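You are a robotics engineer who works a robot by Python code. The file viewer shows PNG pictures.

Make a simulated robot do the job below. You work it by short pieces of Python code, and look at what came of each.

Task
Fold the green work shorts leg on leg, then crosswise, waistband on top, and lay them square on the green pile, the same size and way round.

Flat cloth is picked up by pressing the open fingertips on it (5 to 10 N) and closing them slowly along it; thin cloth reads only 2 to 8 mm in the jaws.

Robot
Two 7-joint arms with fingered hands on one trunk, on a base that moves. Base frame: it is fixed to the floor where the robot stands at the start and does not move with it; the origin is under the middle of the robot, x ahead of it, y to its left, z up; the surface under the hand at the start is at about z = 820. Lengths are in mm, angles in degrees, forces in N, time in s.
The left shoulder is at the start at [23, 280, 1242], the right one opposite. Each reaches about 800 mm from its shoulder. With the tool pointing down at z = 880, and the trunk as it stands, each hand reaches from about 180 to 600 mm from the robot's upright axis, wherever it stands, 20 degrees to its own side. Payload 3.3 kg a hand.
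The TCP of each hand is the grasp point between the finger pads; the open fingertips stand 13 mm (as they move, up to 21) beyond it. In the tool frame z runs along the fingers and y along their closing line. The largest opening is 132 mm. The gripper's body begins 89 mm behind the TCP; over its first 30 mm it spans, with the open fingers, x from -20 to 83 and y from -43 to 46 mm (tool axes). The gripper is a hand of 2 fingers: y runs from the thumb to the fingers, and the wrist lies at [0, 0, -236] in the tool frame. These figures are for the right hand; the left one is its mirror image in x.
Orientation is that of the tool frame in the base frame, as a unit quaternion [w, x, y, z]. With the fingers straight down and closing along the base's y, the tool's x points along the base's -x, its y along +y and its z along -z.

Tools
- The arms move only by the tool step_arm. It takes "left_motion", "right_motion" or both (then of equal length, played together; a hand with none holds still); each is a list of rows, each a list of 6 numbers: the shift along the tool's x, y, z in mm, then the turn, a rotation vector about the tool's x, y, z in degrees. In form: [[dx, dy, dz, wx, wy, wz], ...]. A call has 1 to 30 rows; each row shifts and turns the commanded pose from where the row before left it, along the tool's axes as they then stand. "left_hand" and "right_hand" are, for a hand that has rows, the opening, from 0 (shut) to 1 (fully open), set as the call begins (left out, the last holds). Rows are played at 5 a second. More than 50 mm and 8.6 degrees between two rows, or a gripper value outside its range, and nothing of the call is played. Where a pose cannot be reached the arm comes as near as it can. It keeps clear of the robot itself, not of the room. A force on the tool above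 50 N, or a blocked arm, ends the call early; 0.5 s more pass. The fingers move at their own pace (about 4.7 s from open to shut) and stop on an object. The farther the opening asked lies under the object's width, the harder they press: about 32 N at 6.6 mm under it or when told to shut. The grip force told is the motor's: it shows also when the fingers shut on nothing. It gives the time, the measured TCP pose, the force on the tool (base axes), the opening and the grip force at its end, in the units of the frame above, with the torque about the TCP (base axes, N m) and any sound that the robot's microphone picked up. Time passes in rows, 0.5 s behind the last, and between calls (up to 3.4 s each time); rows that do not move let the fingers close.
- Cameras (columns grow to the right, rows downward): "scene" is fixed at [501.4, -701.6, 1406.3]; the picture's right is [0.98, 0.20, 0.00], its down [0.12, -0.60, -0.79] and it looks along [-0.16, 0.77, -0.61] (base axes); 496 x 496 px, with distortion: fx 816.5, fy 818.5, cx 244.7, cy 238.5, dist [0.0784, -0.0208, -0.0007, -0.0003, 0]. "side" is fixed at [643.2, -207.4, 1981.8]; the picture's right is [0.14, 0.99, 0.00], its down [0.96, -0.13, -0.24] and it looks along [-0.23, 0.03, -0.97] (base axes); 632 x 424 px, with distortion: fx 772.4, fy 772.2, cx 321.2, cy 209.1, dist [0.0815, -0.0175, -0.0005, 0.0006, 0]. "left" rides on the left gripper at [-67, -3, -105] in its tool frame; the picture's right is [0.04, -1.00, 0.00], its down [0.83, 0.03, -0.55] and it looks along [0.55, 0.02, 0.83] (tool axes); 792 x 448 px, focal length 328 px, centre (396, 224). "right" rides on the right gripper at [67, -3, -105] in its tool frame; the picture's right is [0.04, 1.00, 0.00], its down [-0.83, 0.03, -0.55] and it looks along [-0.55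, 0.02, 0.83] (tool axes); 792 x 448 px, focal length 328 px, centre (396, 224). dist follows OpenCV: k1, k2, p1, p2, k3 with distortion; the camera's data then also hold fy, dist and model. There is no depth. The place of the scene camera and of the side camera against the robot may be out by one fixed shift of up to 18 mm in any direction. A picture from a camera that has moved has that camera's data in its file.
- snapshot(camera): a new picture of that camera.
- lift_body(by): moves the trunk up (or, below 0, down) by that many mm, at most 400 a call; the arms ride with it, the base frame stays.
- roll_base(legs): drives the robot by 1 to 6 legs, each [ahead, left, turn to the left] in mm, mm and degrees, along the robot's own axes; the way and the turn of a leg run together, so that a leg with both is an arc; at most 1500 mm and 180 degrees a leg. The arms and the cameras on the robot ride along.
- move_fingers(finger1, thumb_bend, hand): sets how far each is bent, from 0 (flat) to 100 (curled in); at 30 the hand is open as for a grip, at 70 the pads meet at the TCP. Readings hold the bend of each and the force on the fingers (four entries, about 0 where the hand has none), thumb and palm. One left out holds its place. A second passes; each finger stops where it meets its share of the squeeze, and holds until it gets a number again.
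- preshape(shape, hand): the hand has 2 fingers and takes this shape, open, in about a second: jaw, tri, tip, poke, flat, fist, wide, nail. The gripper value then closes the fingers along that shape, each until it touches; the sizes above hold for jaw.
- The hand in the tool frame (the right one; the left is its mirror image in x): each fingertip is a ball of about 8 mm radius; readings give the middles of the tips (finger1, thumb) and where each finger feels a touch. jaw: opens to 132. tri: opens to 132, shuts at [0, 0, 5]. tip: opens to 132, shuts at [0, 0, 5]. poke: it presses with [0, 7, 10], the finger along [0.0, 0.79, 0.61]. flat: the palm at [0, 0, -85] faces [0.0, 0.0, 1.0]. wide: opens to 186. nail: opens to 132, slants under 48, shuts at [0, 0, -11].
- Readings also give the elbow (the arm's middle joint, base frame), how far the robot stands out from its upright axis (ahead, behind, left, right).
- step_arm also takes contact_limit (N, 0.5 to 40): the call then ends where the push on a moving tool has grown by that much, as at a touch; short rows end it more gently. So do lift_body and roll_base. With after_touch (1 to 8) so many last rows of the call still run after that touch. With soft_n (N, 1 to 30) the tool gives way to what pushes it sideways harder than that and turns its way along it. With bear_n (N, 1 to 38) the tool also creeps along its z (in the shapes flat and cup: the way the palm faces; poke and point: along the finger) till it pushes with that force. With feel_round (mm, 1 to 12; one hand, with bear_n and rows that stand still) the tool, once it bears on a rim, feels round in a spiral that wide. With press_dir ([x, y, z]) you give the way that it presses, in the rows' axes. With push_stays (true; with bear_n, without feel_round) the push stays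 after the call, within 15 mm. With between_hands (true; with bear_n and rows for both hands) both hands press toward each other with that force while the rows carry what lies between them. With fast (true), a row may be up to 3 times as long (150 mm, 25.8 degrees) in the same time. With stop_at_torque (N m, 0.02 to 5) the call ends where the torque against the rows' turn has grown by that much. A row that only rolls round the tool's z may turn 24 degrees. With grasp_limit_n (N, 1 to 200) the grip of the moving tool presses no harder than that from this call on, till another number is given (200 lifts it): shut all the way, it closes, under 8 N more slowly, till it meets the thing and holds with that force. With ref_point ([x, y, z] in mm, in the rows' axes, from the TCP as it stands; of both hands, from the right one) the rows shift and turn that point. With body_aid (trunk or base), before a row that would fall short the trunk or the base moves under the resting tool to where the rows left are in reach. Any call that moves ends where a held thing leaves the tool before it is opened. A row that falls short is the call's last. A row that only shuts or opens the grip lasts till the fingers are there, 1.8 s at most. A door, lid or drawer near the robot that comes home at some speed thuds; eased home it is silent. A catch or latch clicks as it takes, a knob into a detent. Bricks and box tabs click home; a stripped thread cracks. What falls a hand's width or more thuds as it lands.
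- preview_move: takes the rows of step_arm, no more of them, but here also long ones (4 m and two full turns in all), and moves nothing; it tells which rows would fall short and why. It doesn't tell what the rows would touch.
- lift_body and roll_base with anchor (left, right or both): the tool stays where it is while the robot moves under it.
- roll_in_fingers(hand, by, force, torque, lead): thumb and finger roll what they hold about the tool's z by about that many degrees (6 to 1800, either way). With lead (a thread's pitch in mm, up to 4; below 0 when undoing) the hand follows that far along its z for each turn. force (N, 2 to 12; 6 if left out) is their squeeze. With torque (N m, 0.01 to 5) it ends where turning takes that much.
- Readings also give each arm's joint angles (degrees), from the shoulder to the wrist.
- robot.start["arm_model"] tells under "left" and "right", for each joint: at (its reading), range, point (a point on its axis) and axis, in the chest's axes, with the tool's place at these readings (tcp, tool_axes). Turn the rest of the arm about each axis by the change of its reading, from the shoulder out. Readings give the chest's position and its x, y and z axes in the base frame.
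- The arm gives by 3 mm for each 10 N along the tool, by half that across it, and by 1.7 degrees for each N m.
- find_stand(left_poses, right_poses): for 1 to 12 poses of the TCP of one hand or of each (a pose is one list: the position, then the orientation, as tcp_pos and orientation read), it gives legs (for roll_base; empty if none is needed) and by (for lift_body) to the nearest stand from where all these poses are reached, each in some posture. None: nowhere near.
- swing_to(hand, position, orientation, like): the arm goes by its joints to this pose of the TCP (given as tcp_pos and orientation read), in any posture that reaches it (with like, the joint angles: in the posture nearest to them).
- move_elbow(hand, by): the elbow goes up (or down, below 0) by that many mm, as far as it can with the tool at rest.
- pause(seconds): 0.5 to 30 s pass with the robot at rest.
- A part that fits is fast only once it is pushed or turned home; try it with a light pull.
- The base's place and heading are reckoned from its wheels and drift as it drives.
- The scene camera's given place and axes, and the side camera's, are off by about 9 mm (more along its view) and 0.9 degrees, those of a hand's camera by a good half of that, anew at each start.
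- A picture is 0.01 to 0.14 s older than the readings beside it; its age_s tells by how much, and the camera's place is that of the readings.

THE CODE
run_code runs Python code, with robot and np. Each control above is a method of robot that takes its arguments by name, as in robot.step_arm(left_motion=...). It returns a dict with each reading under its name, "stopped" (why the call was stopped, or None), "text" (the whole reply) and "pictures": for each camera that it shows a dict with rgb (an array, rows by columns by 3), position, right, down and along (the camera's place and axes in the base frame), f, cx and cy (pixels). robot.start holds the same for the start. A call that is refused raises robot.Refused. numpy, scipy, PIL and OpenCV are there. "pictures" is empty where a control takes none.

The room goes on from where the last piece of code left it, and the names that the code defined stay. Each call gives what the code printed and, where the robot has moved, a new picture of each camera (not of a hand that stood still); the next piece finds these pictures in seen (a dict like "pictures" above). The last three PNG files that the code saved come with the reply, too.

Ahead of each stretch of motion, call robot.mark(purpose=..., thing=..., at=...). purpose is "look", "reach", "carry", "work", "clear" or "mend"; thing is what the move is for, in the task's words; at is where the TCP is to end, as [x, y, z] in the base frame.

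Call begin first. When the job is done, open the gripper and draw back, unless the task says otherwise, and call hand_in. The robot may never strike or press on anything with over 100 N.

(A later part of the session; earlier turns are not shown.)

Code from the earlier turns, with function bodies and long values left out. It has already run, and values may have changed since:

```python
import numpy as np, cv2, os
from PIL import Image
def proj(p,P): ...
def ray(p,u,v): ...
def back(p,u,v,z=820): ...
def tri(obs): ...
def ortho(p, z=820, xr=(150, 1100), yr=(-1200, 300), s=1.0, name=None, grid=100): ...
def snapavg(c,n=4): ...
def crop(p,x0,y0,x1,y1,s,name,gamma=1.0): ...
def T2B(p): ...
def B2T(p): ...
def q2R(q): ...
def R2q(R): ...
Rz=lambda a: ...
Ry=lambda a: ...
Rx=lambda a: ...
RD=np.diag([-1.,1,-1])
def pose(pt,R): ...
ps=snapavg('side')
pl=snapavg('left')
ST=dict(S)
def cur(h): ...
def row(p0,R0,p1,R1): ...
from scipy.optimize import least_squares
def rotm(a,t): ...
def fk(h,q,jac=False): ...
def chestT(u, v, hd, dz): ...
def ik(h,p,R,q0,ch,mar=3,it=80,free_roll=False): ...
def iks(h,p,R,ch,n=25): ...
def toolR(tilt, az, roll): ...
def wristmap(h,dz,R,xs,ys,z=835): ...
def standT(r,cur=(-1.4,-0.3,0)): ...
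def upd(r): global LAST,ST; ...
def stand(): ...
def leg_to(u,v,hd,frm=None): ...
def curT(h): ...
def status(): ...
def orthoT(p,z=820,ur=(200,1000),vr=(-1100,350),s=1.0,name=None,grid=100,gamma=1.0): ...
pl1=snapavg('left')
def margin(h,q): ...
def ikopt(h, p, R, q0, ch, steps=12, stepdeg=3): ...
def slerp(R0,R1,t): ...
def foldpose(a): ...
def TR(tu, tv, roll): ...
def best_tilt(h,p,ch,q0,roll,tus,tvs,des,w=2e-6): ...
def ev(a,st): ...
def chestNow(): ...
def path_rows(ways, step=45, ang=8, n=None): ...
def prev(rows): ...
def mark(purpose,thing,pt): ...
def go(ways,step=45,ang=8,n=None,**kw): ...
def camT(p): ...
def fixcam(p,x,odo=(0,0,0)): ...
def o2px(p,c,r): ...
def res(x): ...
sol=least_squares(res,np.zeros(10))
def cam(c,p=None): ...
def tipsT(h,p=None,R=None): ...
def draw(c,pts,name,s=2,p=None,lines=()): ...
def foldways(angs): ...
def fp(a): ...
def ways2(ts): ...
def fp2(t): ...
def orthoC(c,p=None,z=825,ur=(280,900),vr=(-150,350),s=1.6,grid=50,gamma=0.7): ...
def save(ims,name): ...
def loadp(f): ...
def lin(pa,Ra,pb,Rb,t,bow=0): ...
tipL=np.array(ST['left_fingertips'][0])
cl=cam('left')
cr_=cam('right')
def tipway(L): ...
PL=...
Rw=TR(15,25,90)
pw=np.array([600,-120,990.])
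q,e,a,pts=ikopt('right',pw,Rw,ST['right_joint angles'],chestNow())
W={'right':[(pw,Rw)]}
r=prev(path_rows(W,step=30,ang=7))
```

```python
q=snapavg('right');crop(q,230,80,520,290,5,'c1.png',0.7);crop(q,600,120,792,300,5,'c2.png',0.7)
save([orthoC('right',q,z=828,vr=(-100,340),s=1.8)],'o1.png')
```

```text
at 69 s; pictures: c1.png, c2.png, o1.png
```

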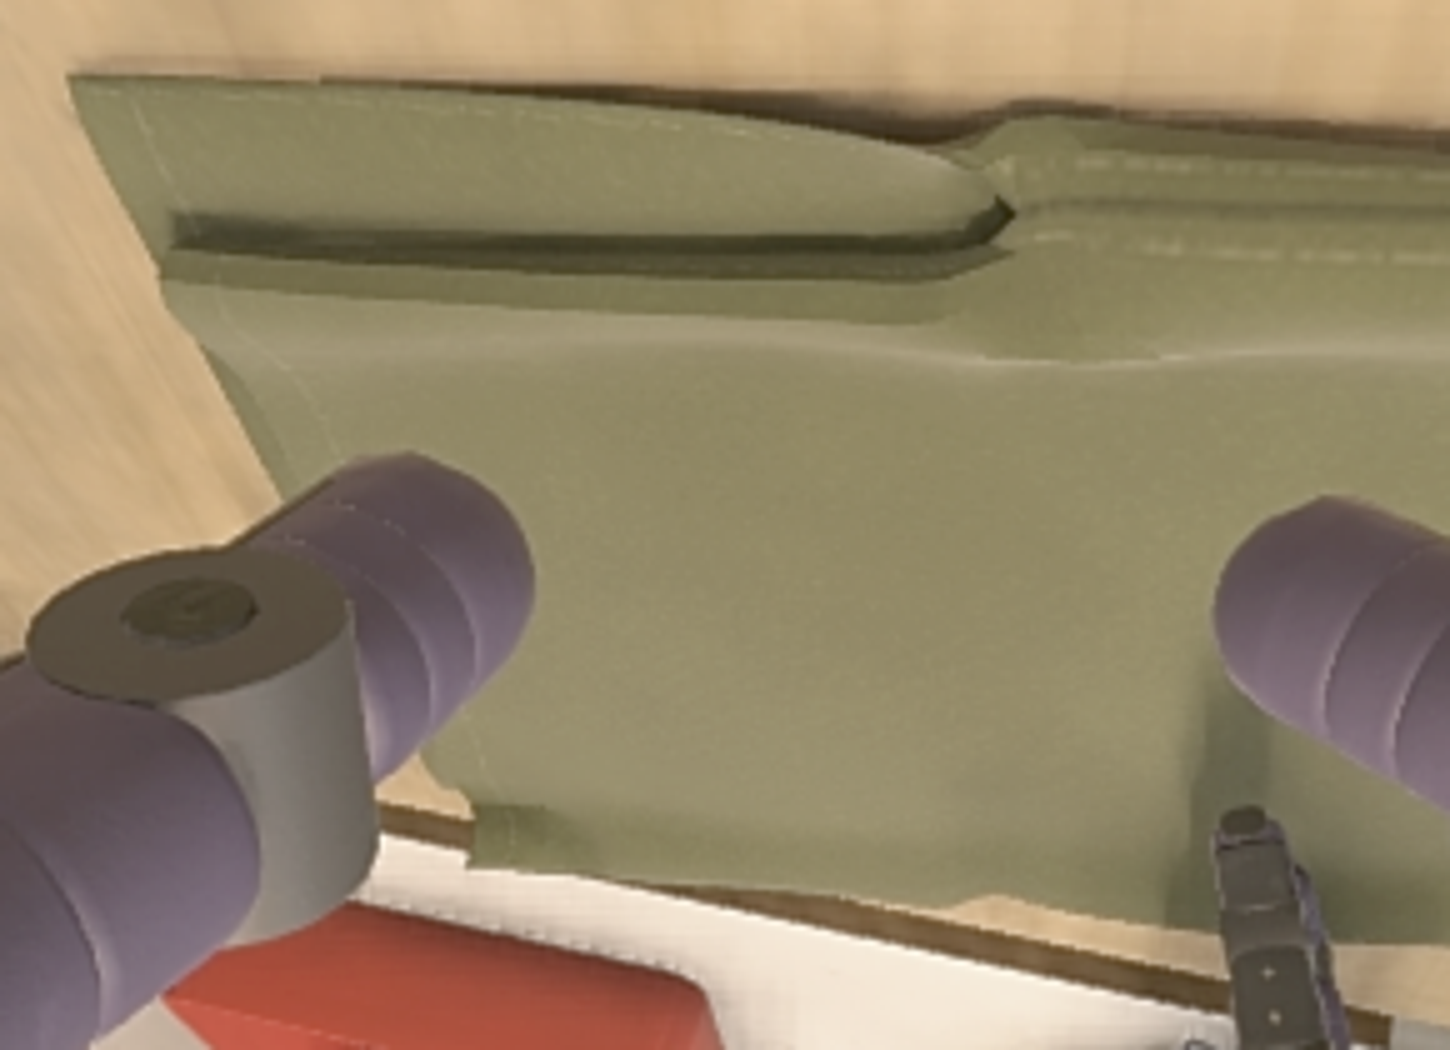

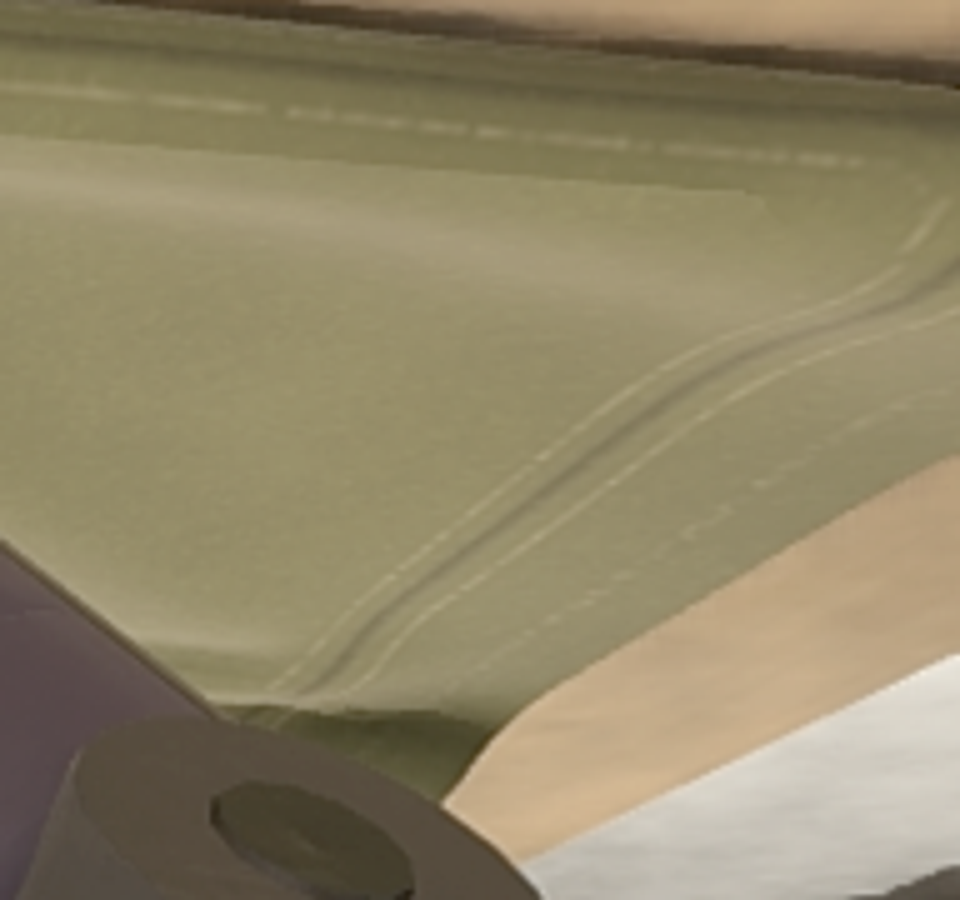

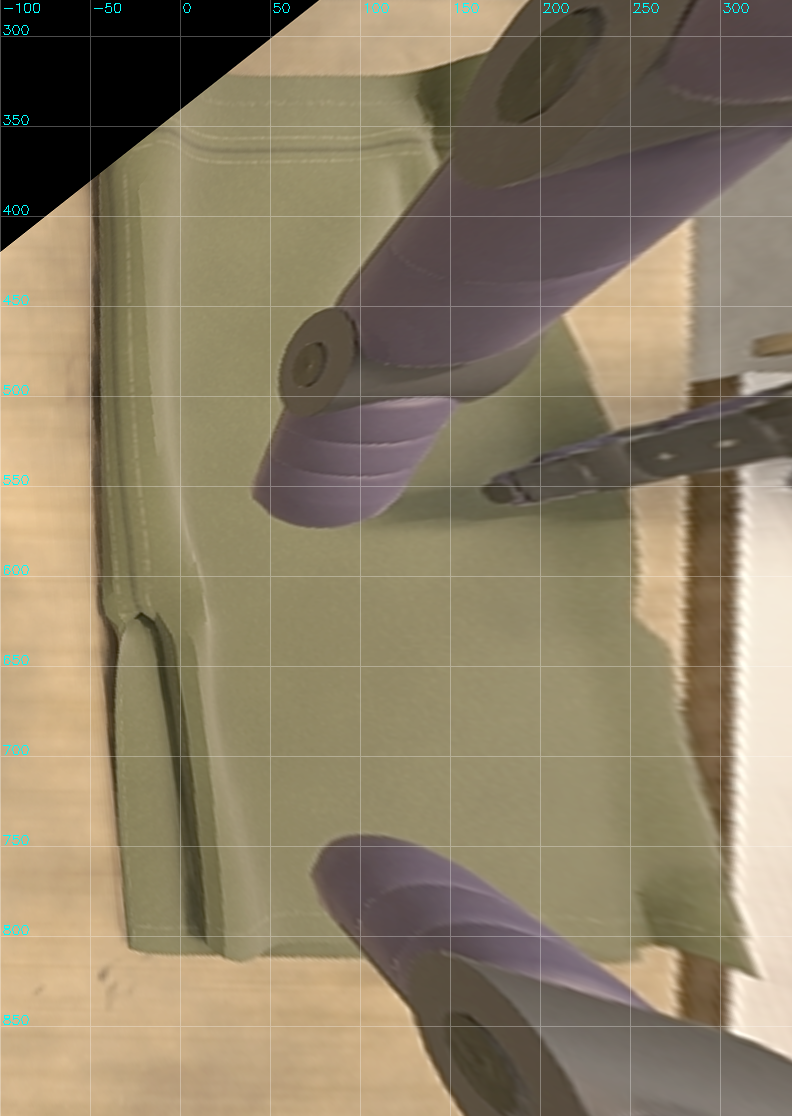

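```python
def OR(el,az,spin=0): return Rz(az)@Ry(-(90-el))@Rz(90+spin)@RD
def chk(seq,qL,qR,show=True):
    for name,st,dz,(pL,Rl),(pR,Rr) in seq:
        ch=chestT(*st,dz);l=ikopt('left',pL,Rl,qL,ch,steps=20);r=ikopt('right',pR,Rr,qR,ch,steps=20);qL,qR=l[0],r[0]
        if show:print(name,'L e%.0f m%.0f'%(l[1],margin('left',qL).min()),qL.round(),l[3][3].round(),'| R e%.0f m%.0f'%(r[1],margin('right',qR).min()),qR.round(),r[3][3].round())
    return qL,qR
sG=stand();sP=(205,-243,-28)
def rob(st,p): return np.array([st[0],st[1],0])+Rz(st[2])@np.array(p,float)
seq=[('pre',sG,0,((372,100,890),TR(0,-20,90)),((372,-20,890),TR(0,20,90))),
('G',sG,0,((372,130,836),TR(0,-20,90)),((372,-8,836),TR(0,15,90))),
('l1',sG,0,((440,130,930),TR(10,-25,90)),((440,-8,930),TR(10,20,90))),
('l2',sG,0,((520,130,1050),TR(25,-25,90)),((520,-8,1050),TR(25,25,90))),
('l3',sG,0,((580,130,1180),TR(45,-30,90)),((580,-8,1180),TR(45,30,90))),
('l4',sG,0,((620,130,1320),OR(25,-20)),((620,-8,1320),OR(25,25))),
('l5',sG,-100,((620,130,1320),OR(15,-20)),((620,-8,1320),OR(15,25))),
('p0',sP,-100,((620,-550,1320),OR(5,-55)),((620,-688,1320),OR(5,-15))),
('p1',sP,-100,((680,-643,1290),OR(0,-60)),((680,-781,1290),OR(0,-25))),
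('p2',sP,-100,((750,-643,1210),OR(0,-58)),((750,-781,1210),OR(0,-24))),
('p3',sP,-100,((820,-643,1130),OR(0,-54)),((820,-781,1130),OR(0,-22))),
('p4',sP,-100,((750,-643,1030),OR(20,-58)),((750,-781,1030),OR(25,-22))),
('p5',sP,-100,((680,-643,940),OR(35,-62)),((680,-781,940),OR(50,-22))),
('p6',sP,-100,((630,-643,880),TR(15,-42,90)),((630,-781,880),TR(15,-10,90))),
]
chk(seq,np.array([86,38,-110,110,-43,-10,-10.]),np.array(ST['right_joint angles']));
```

```text
pre L e0 m11 [  92.   33. -111.  133.  -54.  -14.   -1.] [ 386.  396. 1235.] | R e0 m23 [  92.    3. -109.  121.  -55.  -18.   26.] [ 470. -288. 1241.]
G L e0 m17 [  79.   41. -109.  127.  -53.  -18.  -18.] [ 357.  426. 1182.] | R e0 m20 [  84.   -3. -111.  108.  -58.  -19.   21.] [ 460. -256. 1195.]
l1 L e0 m12 [  93.   47. -104.  132.  -53.  -12.  -12.] [ 344.  449. 1242.] | R e0 m25 [ 102.    2. -109.  117.  -55.  -16.   28.] [ 464. -279. 1290.]
l2 L e0 m13 [ 115.   44. -104.  131.  -54.   -8.   -1.] [ 336.  438. 1329.] | R e0 m25 [ 123.    5. -108.  119.  -53.  -13.   34.] [ 431. -301. 1388.]
l3 L e0 m15 [ 130.   43. -102.  129.  -55.  -14.    9.] [ 310.  431. 1383.] | R e0 m26 [ 140.    4. -108.  116.  -58.  -15.   43.] [ 376. -295. 1456.]
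l4 L e0 m26 [141.  38. -99. 117. -58. -11. -28.] [ 287.  410. 1428.] | R e0 m24 [ 146.    9. -102.  104.  -60.  -12.   -8.] [ 350. -322. 1479.]
l5 L e0 m24 [144.  38. -91. 109. -60. -10. -33.] [ 275.  409. 1338.] | R e0 m20 [150.  10. -96.  97. -62. -13. -15.] [ 332. -332. 1390.]
p0 L e0 m26 [135.   3. -88.  89. -56. -33. -27.] [ 536. -116. 1347.] | R e0 m30 [131.  41. -90. 104. -54. -30. -44.] [ 175. -738. 1295.]
p1 L e0 m19 [110.  -4. -80.  64. -26. -35. -73.] [ 574. -178. 1242.] | R e0 m47 [ 99.  37. -64.  87. -37. -47. -83.] [ 237. -753. 1190.]
p2 L e0 m21 [ 98.  -2. -85.  59. -11. -31. -85.] [ 593. -176. 1183.] | R e0 m52 [ 91.  29. -73.  74. -13. -41. -96.] [ 276. -732. 1151.]
p3 L e0 m15 [ 89.  -8. -90.  37.   1. -19. -91.] [ 576. -203. 1134.] | R e0 m36 [  86.   13.  -81.   44.    2.  -24. -100.] [ 331. -673. 1122.]
p4 L e0 m17 [ 87.  -6. -83.  51. -22. -28. -88.] [ 584. -193. 1125.] | R e0 m48 [ 84.  25. -69.  63. -34. -35. -89.] [ 291. -718. 1118.]
p5 L e0 m11 [ 82. -12. -79.  48. -36. -30. -87.] [ 561. -215. 1106.] | R e0 m32 [ 100.   23. -103.   58.  -52.   -8.  -60.] [ 298. -709. 1182.]
p6 L e0 m2 [ 75. -21. -63.  36. -42. -34. -34.] [ 525. -239. 1080.] | R e0 m9 [  98.    0. -138.   21.  -58.   36.  -83.] [ 361. -624. 1158.]
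at 69 s; pictures: none, as the robot has not moved
```

```python
sc=cam('scene',loadp('117_scene.png'));c0=np.array([137,-37,0.])
def circ(c,r,z): return [c+[r*np.cos(t),r*np.sin(t),z] for t in np.linspace(0,2*np.pi,60)]
def rrect(st,a,b,r,z):
    P=[]
    for sx,sy,t0 in((1,1,0),(-1,1,90),(-1,-1,180),(1,-1,270)):
        for t in np.radians(np.linspace(t0,t0+90,8)):P.append(rob(st,(sx*(a-r)+r*np.cos(t),sy*(b-r)+r*np.sin(t),z)))
    return P+[P[0]]
dsc=np.array([-3,17,0.]) # scene camera offset
draw('scene',[],'d1.png',s=3,p=loadp('117_scene.png'),lines=[np.array(circ(c0,65,825))+dsc,np.array(circ(c0,65,870))+dsc,np.array(circ(c0,52,920))+dsc,np.array(rrect((137,-37,41),91,91,20,792))+dsc])
im=Image.open('d1.png').crop((0,300,600,1300));im.save('d1.png')
dsd=np.array([9,-13,0.])
draw('side',[],'d2.png',s=3,p=ps,lines=[np.array(rrect((-1.3,-0.7,16.7),280,250,100,z))+dsd for z in(230,)])
Image.open('d2.png').crop((600,0,1600,600)).save('d2.png')
crop(loadp('117_left.png'),400,200,700,448,4,'c1.png',0.7)
```

```text
at 69 s; pictures: d1.png, d2.png, c1.png
```

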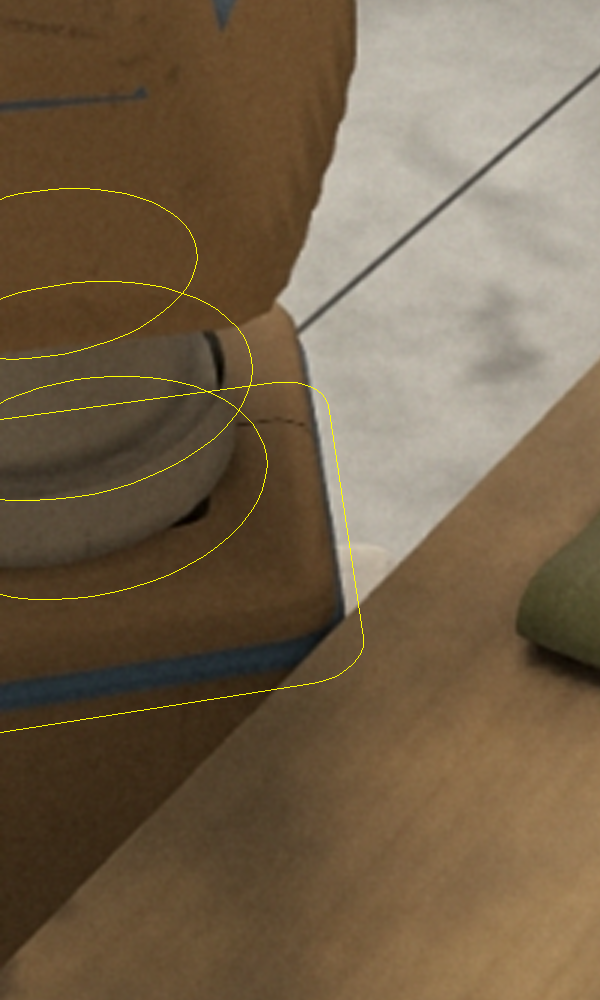

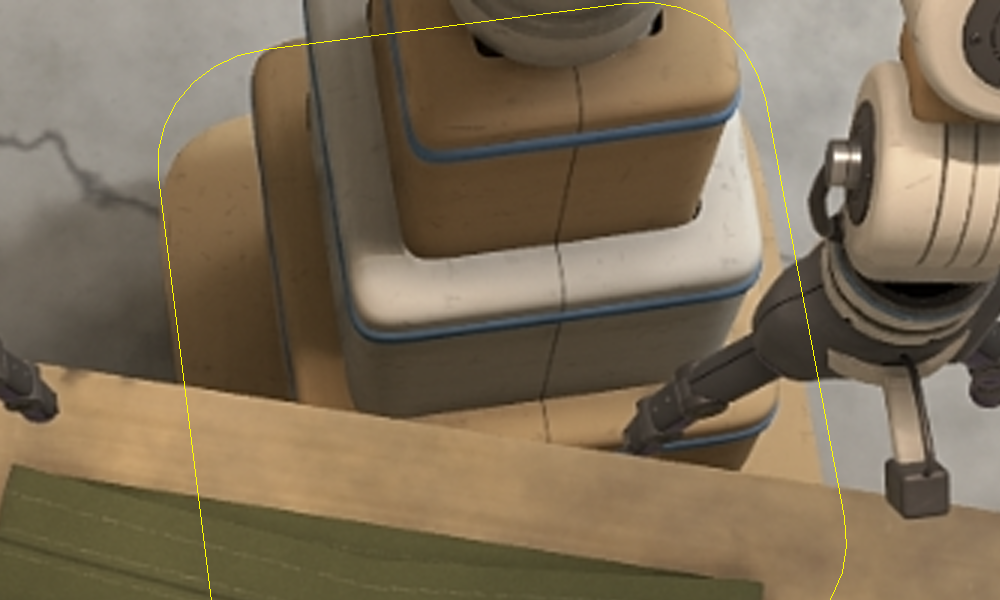

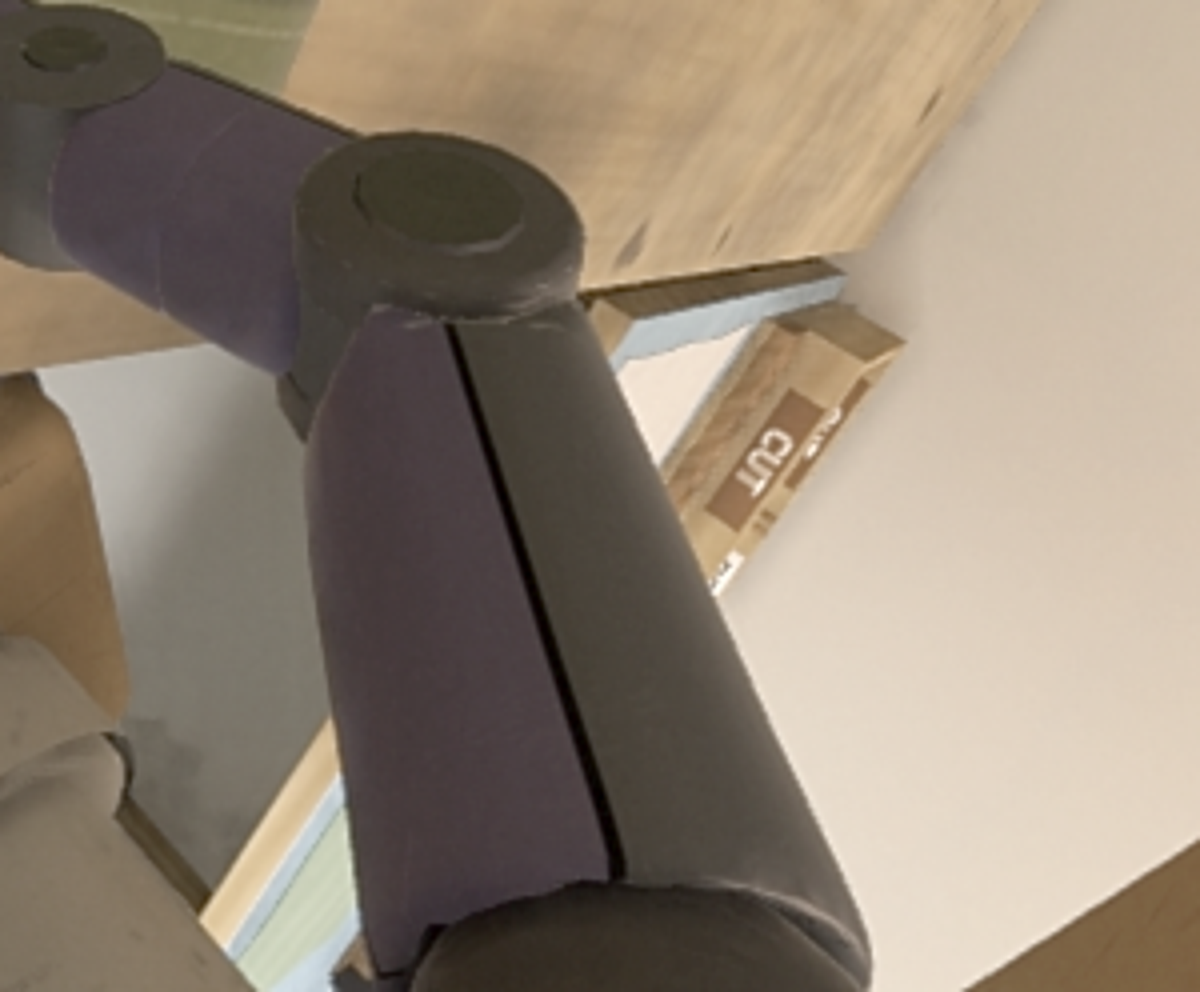

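```python
crop(ps,0,30,110,120,10,'c1.png',0.6)
q=loadp('103_left.png');crop(q,490,60,730,300,5,'c2.png',0.6)
q2=loadp('110_left.png');c2_=cam('left',q2)
print('corner',tri([(cam('left',q),613,126),(cam('left',loadp('115_left.png')),630,141)]))
for z in(800,810,820,830):print(z,back(cam('left',q),628,131,z),back(cam('side',ps),50,78,z)+[-9,13,0],back(cam('left',pl),650,419,z),back(cam('left',pl),792,312,z))
```

```text
corner (array([ 229.7, -546.4,  773.3]), [1.1987393227396066, 1.1987393227395335])
800 [ 230.9 -539.5  800. ] [ 235.2 -514.4  800. ] [-186.5 -547.7  800. ] [ 153.2 -541.8  800. ]
810 [ 238.4 -520.6  810. ] [ 238.9 -510.   810. ] [-170.1 -527.6  810. ] [ 159.8 -522.   810. ]
820 [ 245.9 -501.7  820. ] [ 242.5 -505.7  820. ] [-153.8 -507.6  820. ] [ 166.4 -502.1  820. ]
830 [ 253.4 -482.8  830. ] [ 246.2 -501.3  830. ] [-137.4 -487.5  830. ] [ 173.  -482.2  830. ]
at 69 s; pictures: c1.png, c2.png
```

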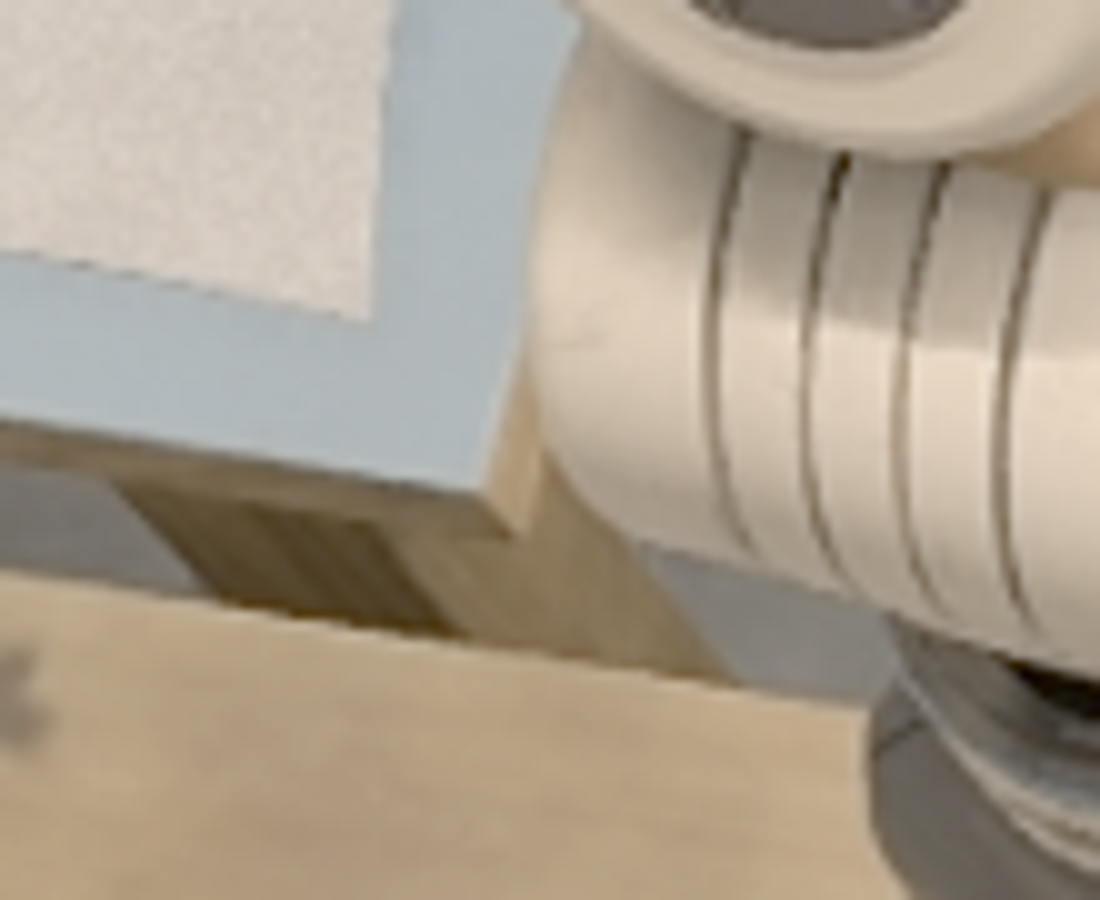

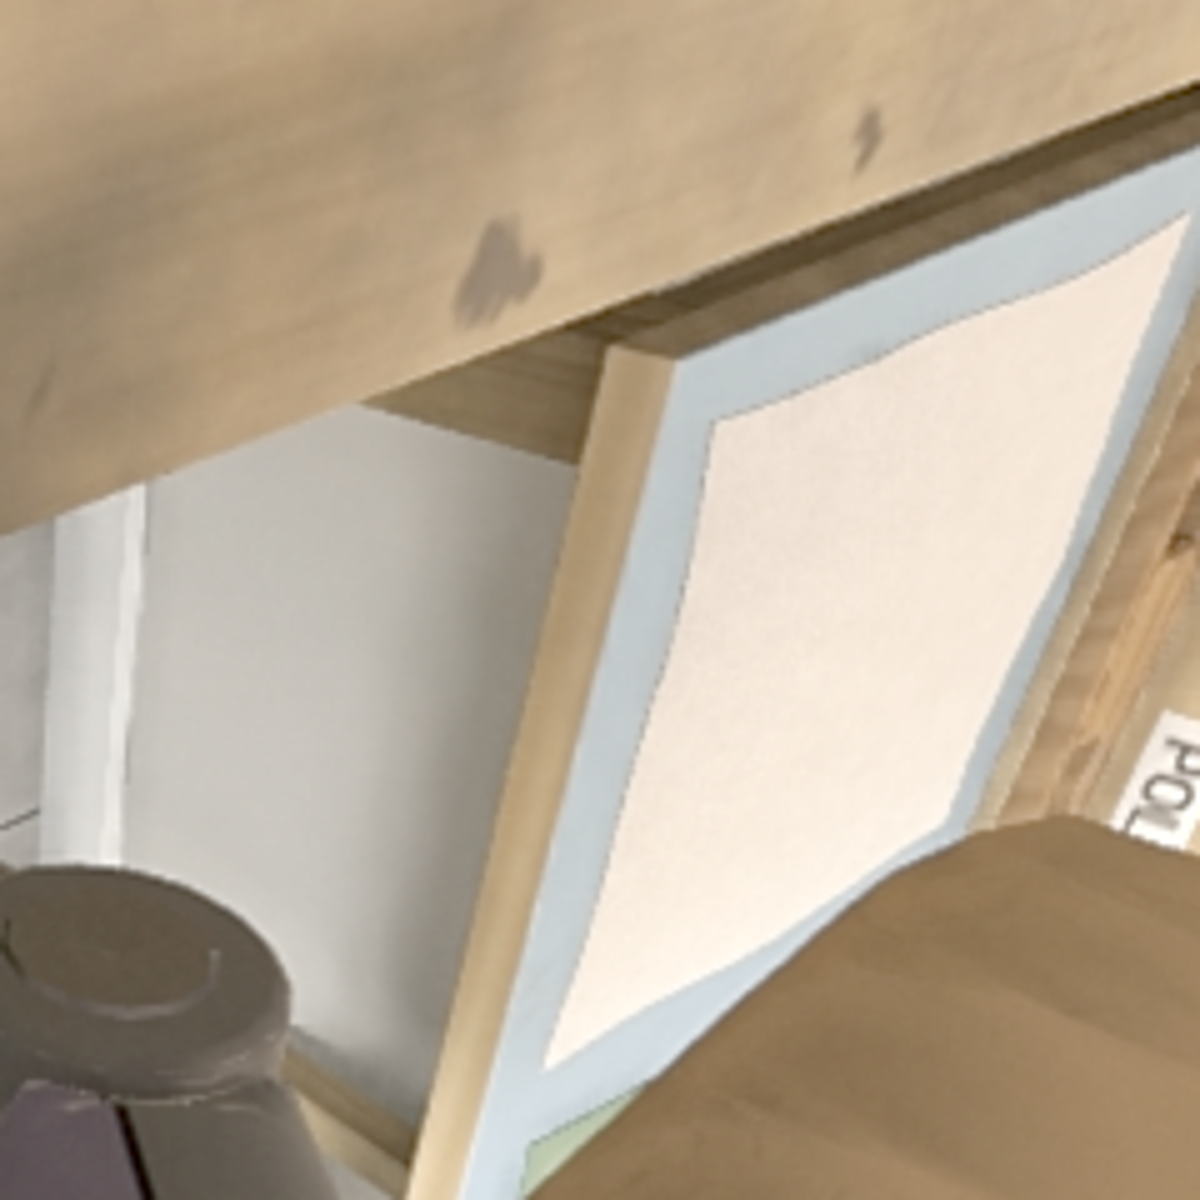

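```python
cs_=cam('side',ps)
rat=[]
for uv in[(16,83),(42,88),(68,90.5)]:
    d=ray(cs_,*uv);rat.append(d[0]/d[1])
c=cs_['position']+[-9,13,0]
f=lambda x:[(244-x[0]-c[0])/(-504-x[0]-x[1]-c[1])-rat[0],(244-x[0]-c[0])/(-504-x[0]-c[1])-rat[1],(244-x[0]-x[1]-c[0])/(-504-x[0]-c[1])-rat[2]]
s_=least_squares(f,[20,50]);print(rat,s_.x,np.round(s_.fun,4).tolist())
d=ray(cam('left',pl),700,220);cp=cam('left',pl)['position'];print('near face u at v=-530:',cp[0]+d[0]/d[1]*(-530-cp[1]))
cq=cam('left',loadp('103_left.png'));d=ray(cq,580,146);cp=cq['position'];print(cp[0]+d[0]/d[1]*(-530-cp[1]))
cs=tuple(ST['robot x, y, heading'])
for a,b in[((780,-643,1130),(780,-781,1130)),((750,-643,1130),(750,-781,1130)),((720,-643,1130),(720,-781,1130)),((690,-643,1130),(690,-781,1130))]:
    r=robot.find_stand(left_poses=[pose(a,OR(0,-55))],right_poses=[pose(b,OR(0,-22))]);print(a,r['legs'],standT(r,cs))
for h,pt,el,az in[('right',(850,-850,1130),0,-25),('right',(900,-800,1130),0,-20),('right',(950,-800,1130),0,-20),('right',(1000,-700,1130),0,-10),('right',(1050,-700,1130),0,-10),('left',(820,-700,1130),0,-55),('left',(880,-700,1130),0,-55),('left',(950,-600,1130),0,-45)]:
    r=robot.find_stand(**{h+'_poses':[pose(pt,OR(el,az))]});print(h,pt,r['legs'],standT(r,cs))
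```

```text
[np.float64(0.7331956865476345), np.float64(0.7899909384618125), np.float64(0.8640486129909903)] [-121.5   28.8] [0.0006, -0.0009, 0.0004]
near face u at v=-530: 188.11476590409515
192.44614163415588
(780, -643, 1130) None None
(750, -643, 1130) None None
(720, -643, 1130) None None
(690, -643, 1130) [[-75.0, -225.0, 0.0], [0.0, 0.0, -30.0]] (75, -271, -26, -100.0)
right (850, -850, 1130) [[0.0, -150.0, 0.0], [0.0, 0.0, 30.0]] (145, -191, 34, -100.0)
right (900, -800, 1130) [[0.0, -150.0, 0.0], [0.0, 0.0, 30.0]] (145, -191, 34, -100.0)
right (950, -800, 1130) [[0.0, -150.0, 0.0], [0.0, 0.0, 30.0]] (145, -191, 34, -100.0)
right (1000, -700, 1130) [[0.0, -150.0, 0.0], [0.0, 0.0, 30.0]] (145, -191, 34, -100.0)
right (1050, -700, 1130) None None
left (820, -700, 1130) [[0.0, -150.0, 0.0], [0.0, 0.0, -90.0]] (145, -191, -86, -100.0)
left (880, -700, 1130) [[0.0, -150.0, 0.0], [0.0, 0.0, -90.0]] (145, -191, -86, -100.0)
left (950, -600, 1130) [[0.0, -150.0, 0.0], [0.0, 0.0, -90.0]] (145, -191, -86, -100.0)
at 69 s; pictures: scene, side
```

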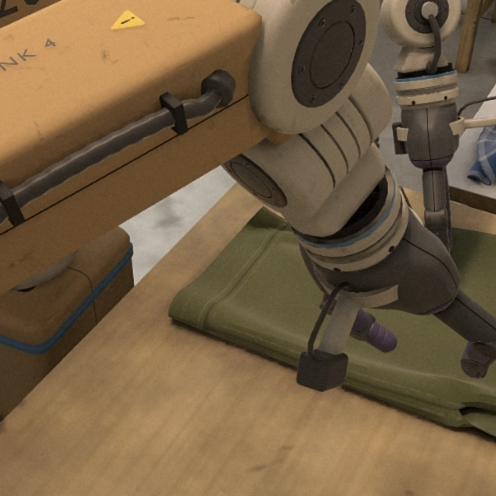

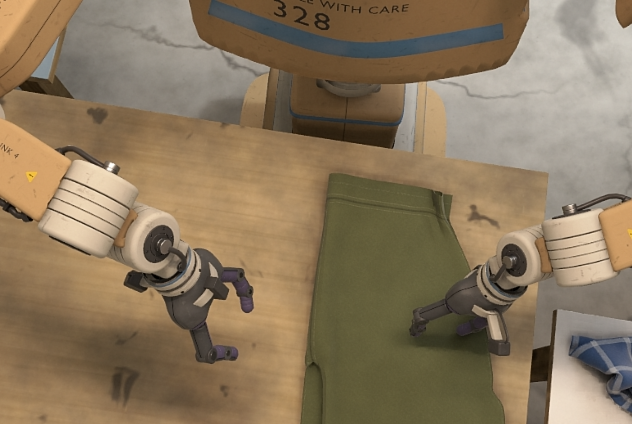

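```python
GL=TR(0,-22,90);GR=TR(0,17,90)
pl_,Rl_=curT('left');pr_,Rr_=curT('right')
W={'left':[((520,140,900),slerp(Rl_,GL,0.25)),((410,112,905),slerp(Rl_,GL,0.85)),((373,102,880),GL)],
   'right':[((560,-105,975),slerp(Rr_,GR,0.2)),((430,-45,925),slerp(Rr_,GR,0.75)),((372,-16,890),GR)]}
r=prev(path_rows(W,step=25,ang=7))
if 'every row' in r['text']:
    mark('reach','green work shorts, both ends of the waistband',(373,102,880))
    go(W,step=25,ang=7,left_hand=0.34,right_hand=0.34);status()
```

```text
rows 13 | every row is in reach
left fingertips at the last pose, as now bent (base frame): [[349.0, -1.0, 876.0], [422.0, -23.0, 876.0]]
right fingertips at the last pose, as now bent (base frame): [[322.0, -111.0, 886.0], [383.0, -129.0, 886.0]]
t 73.0 stopped None stand [134.1 -41.    4.1] chest z 1242.0
left [373.1 101.7 880.4] z-axis [ -0. -38. -93.] y-axis [-100.   -0.    0.] F [0.3, -0.3, -0.2] w 44.5 g 0.0 q [83.2, 37.0, -103.6, 132.7, -57.6, -16.0, -5.5]
right [371.7 -14.6 890.4] z-axis [ -0.  30. -96.] y-axis [-100.   -0.    0.] F [-0.2, -0.3, 0.4] w 44.5 g 0.2 q [85.0, 1.9, -99.2, 118.6, -69.0, -18.0, 26.8]
at 73 s; pictures: scene, right, left, side
```

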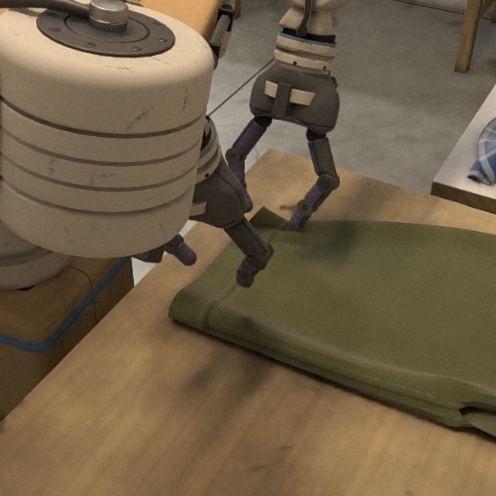

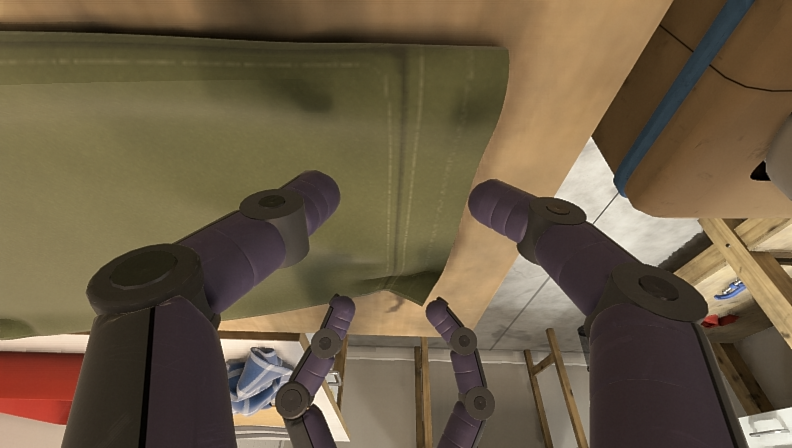

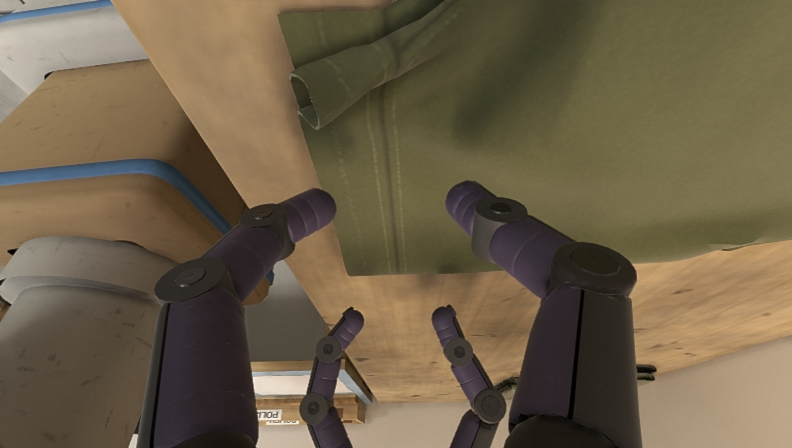

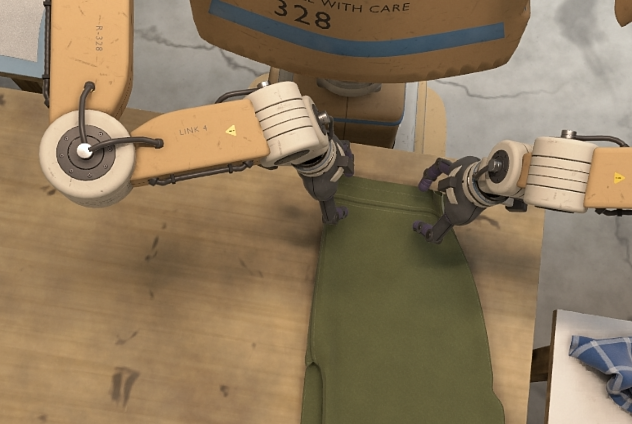

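```python
ql=snapavg('left');qr=snapavg('right')
tl,tr=tipsT('left'),tipsT('right')
OB={'right':[(tr[1],(318,194)),(tr[0],(490,202)),(tl[1],(343,307)),(tl[0],(437,313))],'left':[(tl[0],(316,208)),(tl[1],(466,201)),(tr[0],(353,320)),(tr[1],(444,319))]}
def res2(x):
    xr,xl=x[:6],x[10:16];out=list(res(x[:10]))
    cr,cl=fixcam(camT(qr),xr),fixcam(camT(ql),xl)
    for c,k in((cr,'right'),(cl,'left')):
        for P,uv in OB[k]:out+=list((proj(c,P)-uv)/2.0)
    out+=list(xl[:3]/3)+list(xl[3:]/0.35)
    # table edge seen by both, z=821
    e=[back(cr,672,0,821)[0],back(cr,490,300,821)[0],back(cl,112,0,821)[0],back(cl,300,283,821)[0]];out+=list((e-np.mean(e))/1.5)
    return np.array(out)
s2=least_squares(res2,np.r_[sol.x,np.zeros(6)]);print(np.round(s2.x,2).tolist(),s2.fun[-26:])
CAL={'right':s2.x[:6].copy(),'left':s2.x[10:16].copy()}
cr,cl=cam('right',qr),cam('left',ql)
print('edge',back(cr,672,0,821),back(cr,490,300,821),back(cl,112,0,821),back(cl,300,283,821))
print('lip corner',tri([(cl,318,130),(cr,424,306)]),'low corner',back(cl,279,13,825),'low edge',back(cl,290,60,825),'top edge',back(cl,312,165,830),back(cr,452,245,830),back(cr,470,185,830))
print('spine',back(cr,508,48,832),back(cr,200,38,832),back(cl,349,275,845),'side edge',back(cl,386,8,826),back(cl,445,0,832))
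crop(ql,250,0,480,180,6,'c1.png',0.6)
```

```text
[-2.64, 3.49, 11.29, -0.13, 0.08, -0.23, 2.03, -1.17, 4.27, 0.31, 2.27, 2.87, -3.3, -0.02, 0.04, 0.02] [ 0.5  0.2 -1.1  1.   0.4  0.3  0.9 -1.3 -0.3 -0.4  0.9  0.5 -0.1  0.5 -0.4 -0.4  0.8  1.  -1.1 -0.1  0.1  0.1 -0.8  0.6  0.4 -0.2]
edge [273.1 -59.6 821. ] [275.2 193.4 821. ] [274.8 155.4 821. ] [273.9 -92.9 821. ]
lip corner (array([348.5, 126.3, 861.1]), [0.39571044941580713, 0.39571044941567896]) low corner [335.  150.3 825. ] low edge [333.7 132.7 825. ] top edge [329.6  77.6 830. ] [331.3  91.4 830. ] [331.4  32.  830. ]
spine [333.3 -44.  832. ] [452.8 -42.  832. ] [334.3 -28.  845. ] side edge [374.2 150.7 826. ] [394.4 154.7 832. ]
at 73 s; pictures: c1.png
```

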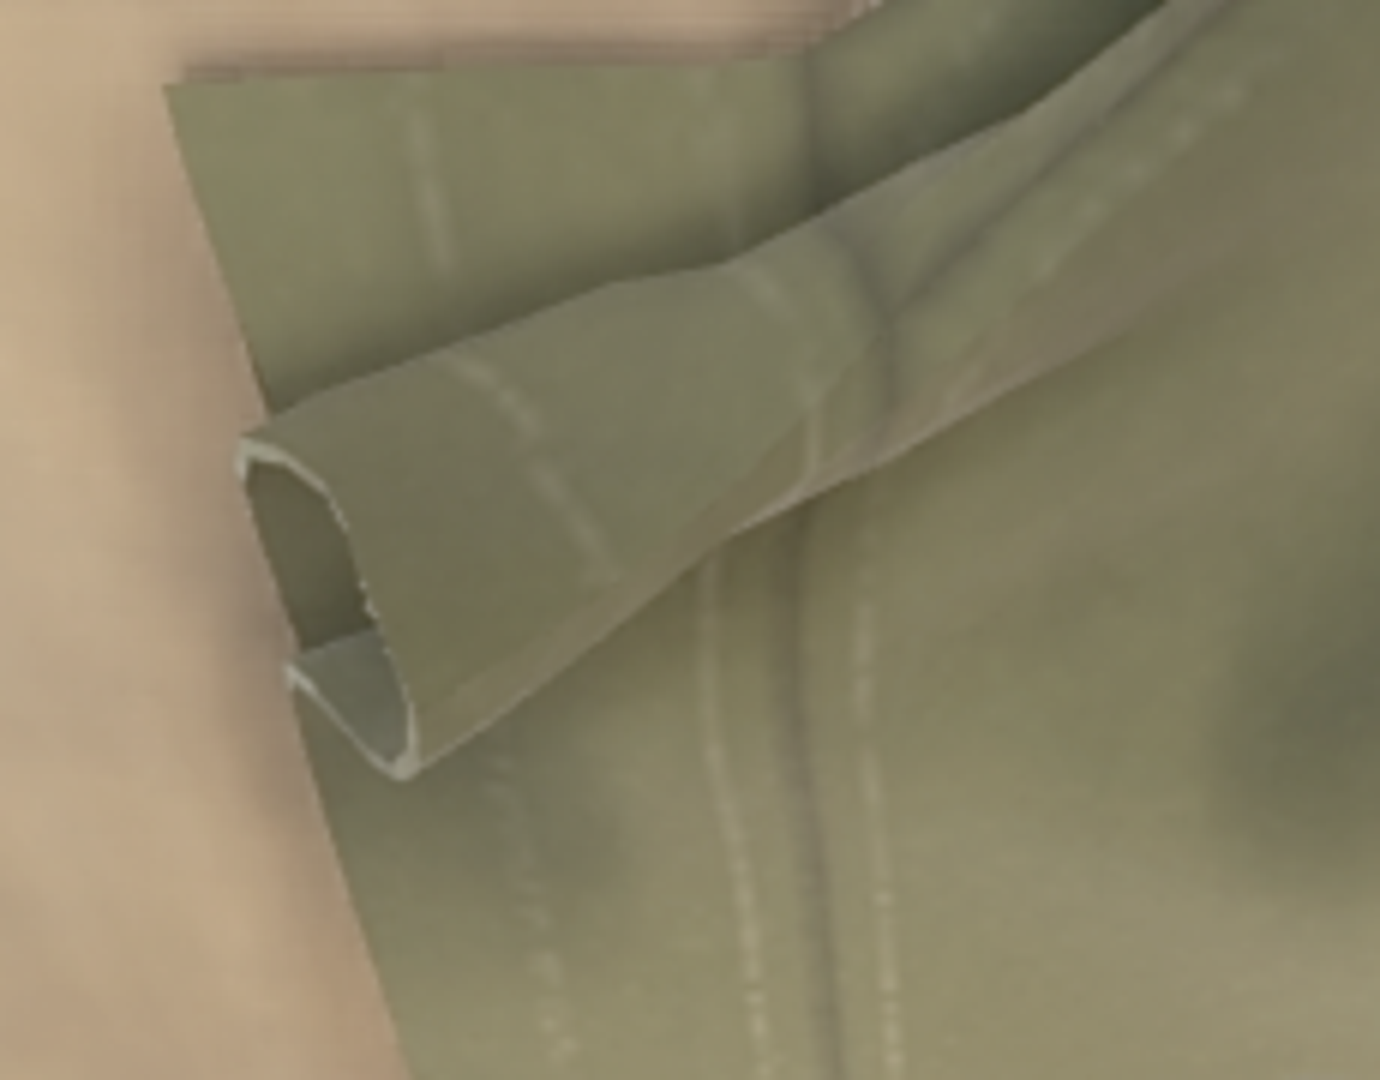

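```python
W={'left':[((373,95,860),GL),((373,96,843),GL),((373,122,842),GL),((373,138,841),GL)],
   'right':[((372,-13,875),GR),((372,-11,864),GR),((372,-10,853),GR),((372,-10,847),GR)]}
mark('reach','green work shorts, both ends of the waistband',(373,138,841))
go(W,step=10);status()
```

```text
t 75.5 stopped None stand [134.1 -41.    4.1] chest z 1242.0
left [373.  137.2 841.2] z-axis [  0. -37. -93.] y-axis [-100.   -0.   -0.] F [-0.2, -0.7, 0.7] w 43.7 g 0.0 q [76.4, 44.9, -105.8, 128.4, -52.7, -18.3, -20.3]
right [371.9 -11.  846.4] z-axis [  0.  29. -96.] y-axis [-100.   -0.   -0.] F [-0.3, -0.4, 0.2] w 44.5 g 0.1 q [79.0, 1.0, -103.9, 112.1, -65.1, -22.9, 19.7]
at 76 s; pictures: scene, right, left, side
```

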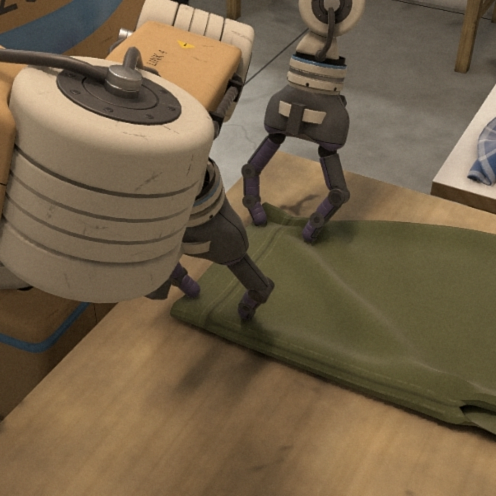

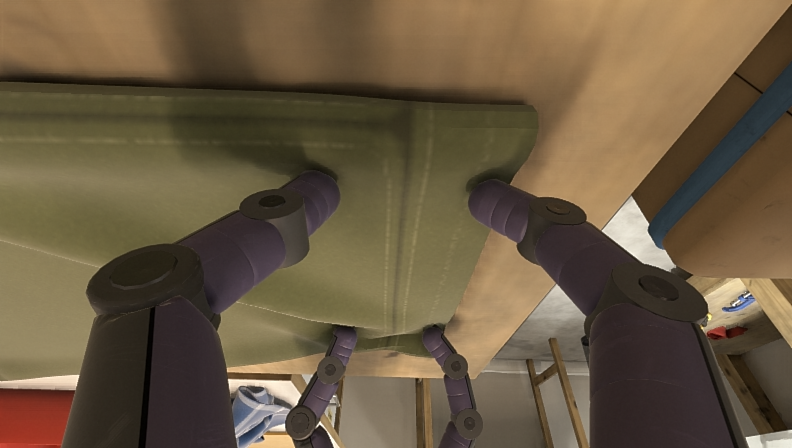

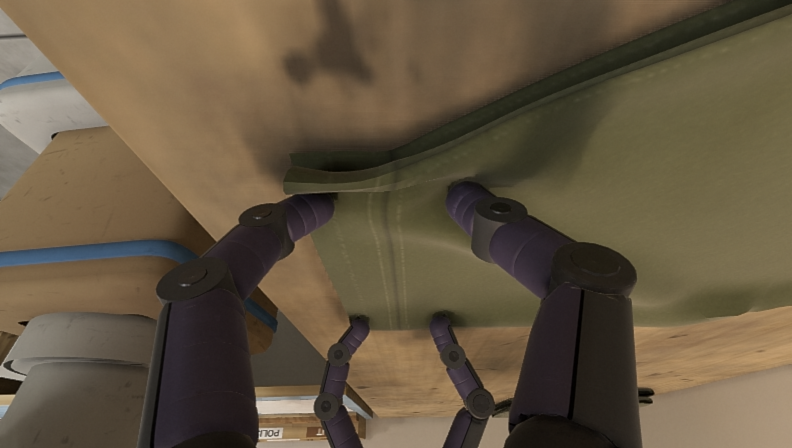

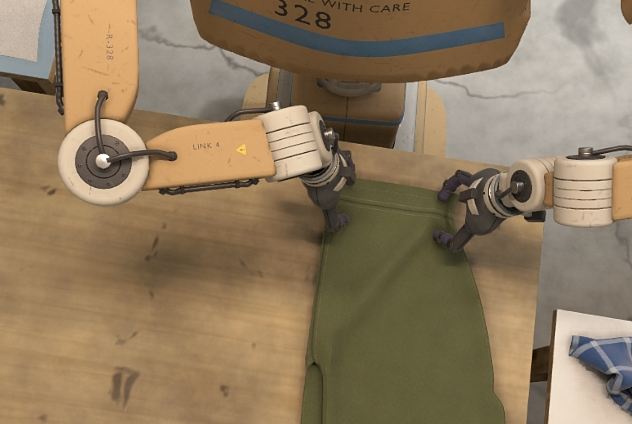

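```python
ql=snapavg('left');qr=snapavg('right');cr,cl=cam('right',qr),cam('left',ql)
crop(ql,260,100,520,260,5,'c1.png',0.55);crop(qr,290,290,490,400,6,'c2.png',0.6);crop(snapavg('scene'),160,170,380,350,5,'c3.png',0.7)
print('low corner',back(cl,290,154,825),'hip low',back(cl,600,66,825),'lip',tri([(cl,284,188),(cr,432,357)]))
print('spine',back(cr,533,105,830),back(cr,200,87,830))
```

```text
low corner [335.9 153.6 825. ] hip low [438.  183.4 825. ] lip (array([339.8, 157. , 844.1]), [1.8142538955403977, 1.8142538955402818])
spine [334.3 -40.9 830. ] [435.8 -41.7 830. ]
at 76 s; pictures: c1.png, c2.png, c3.png
```

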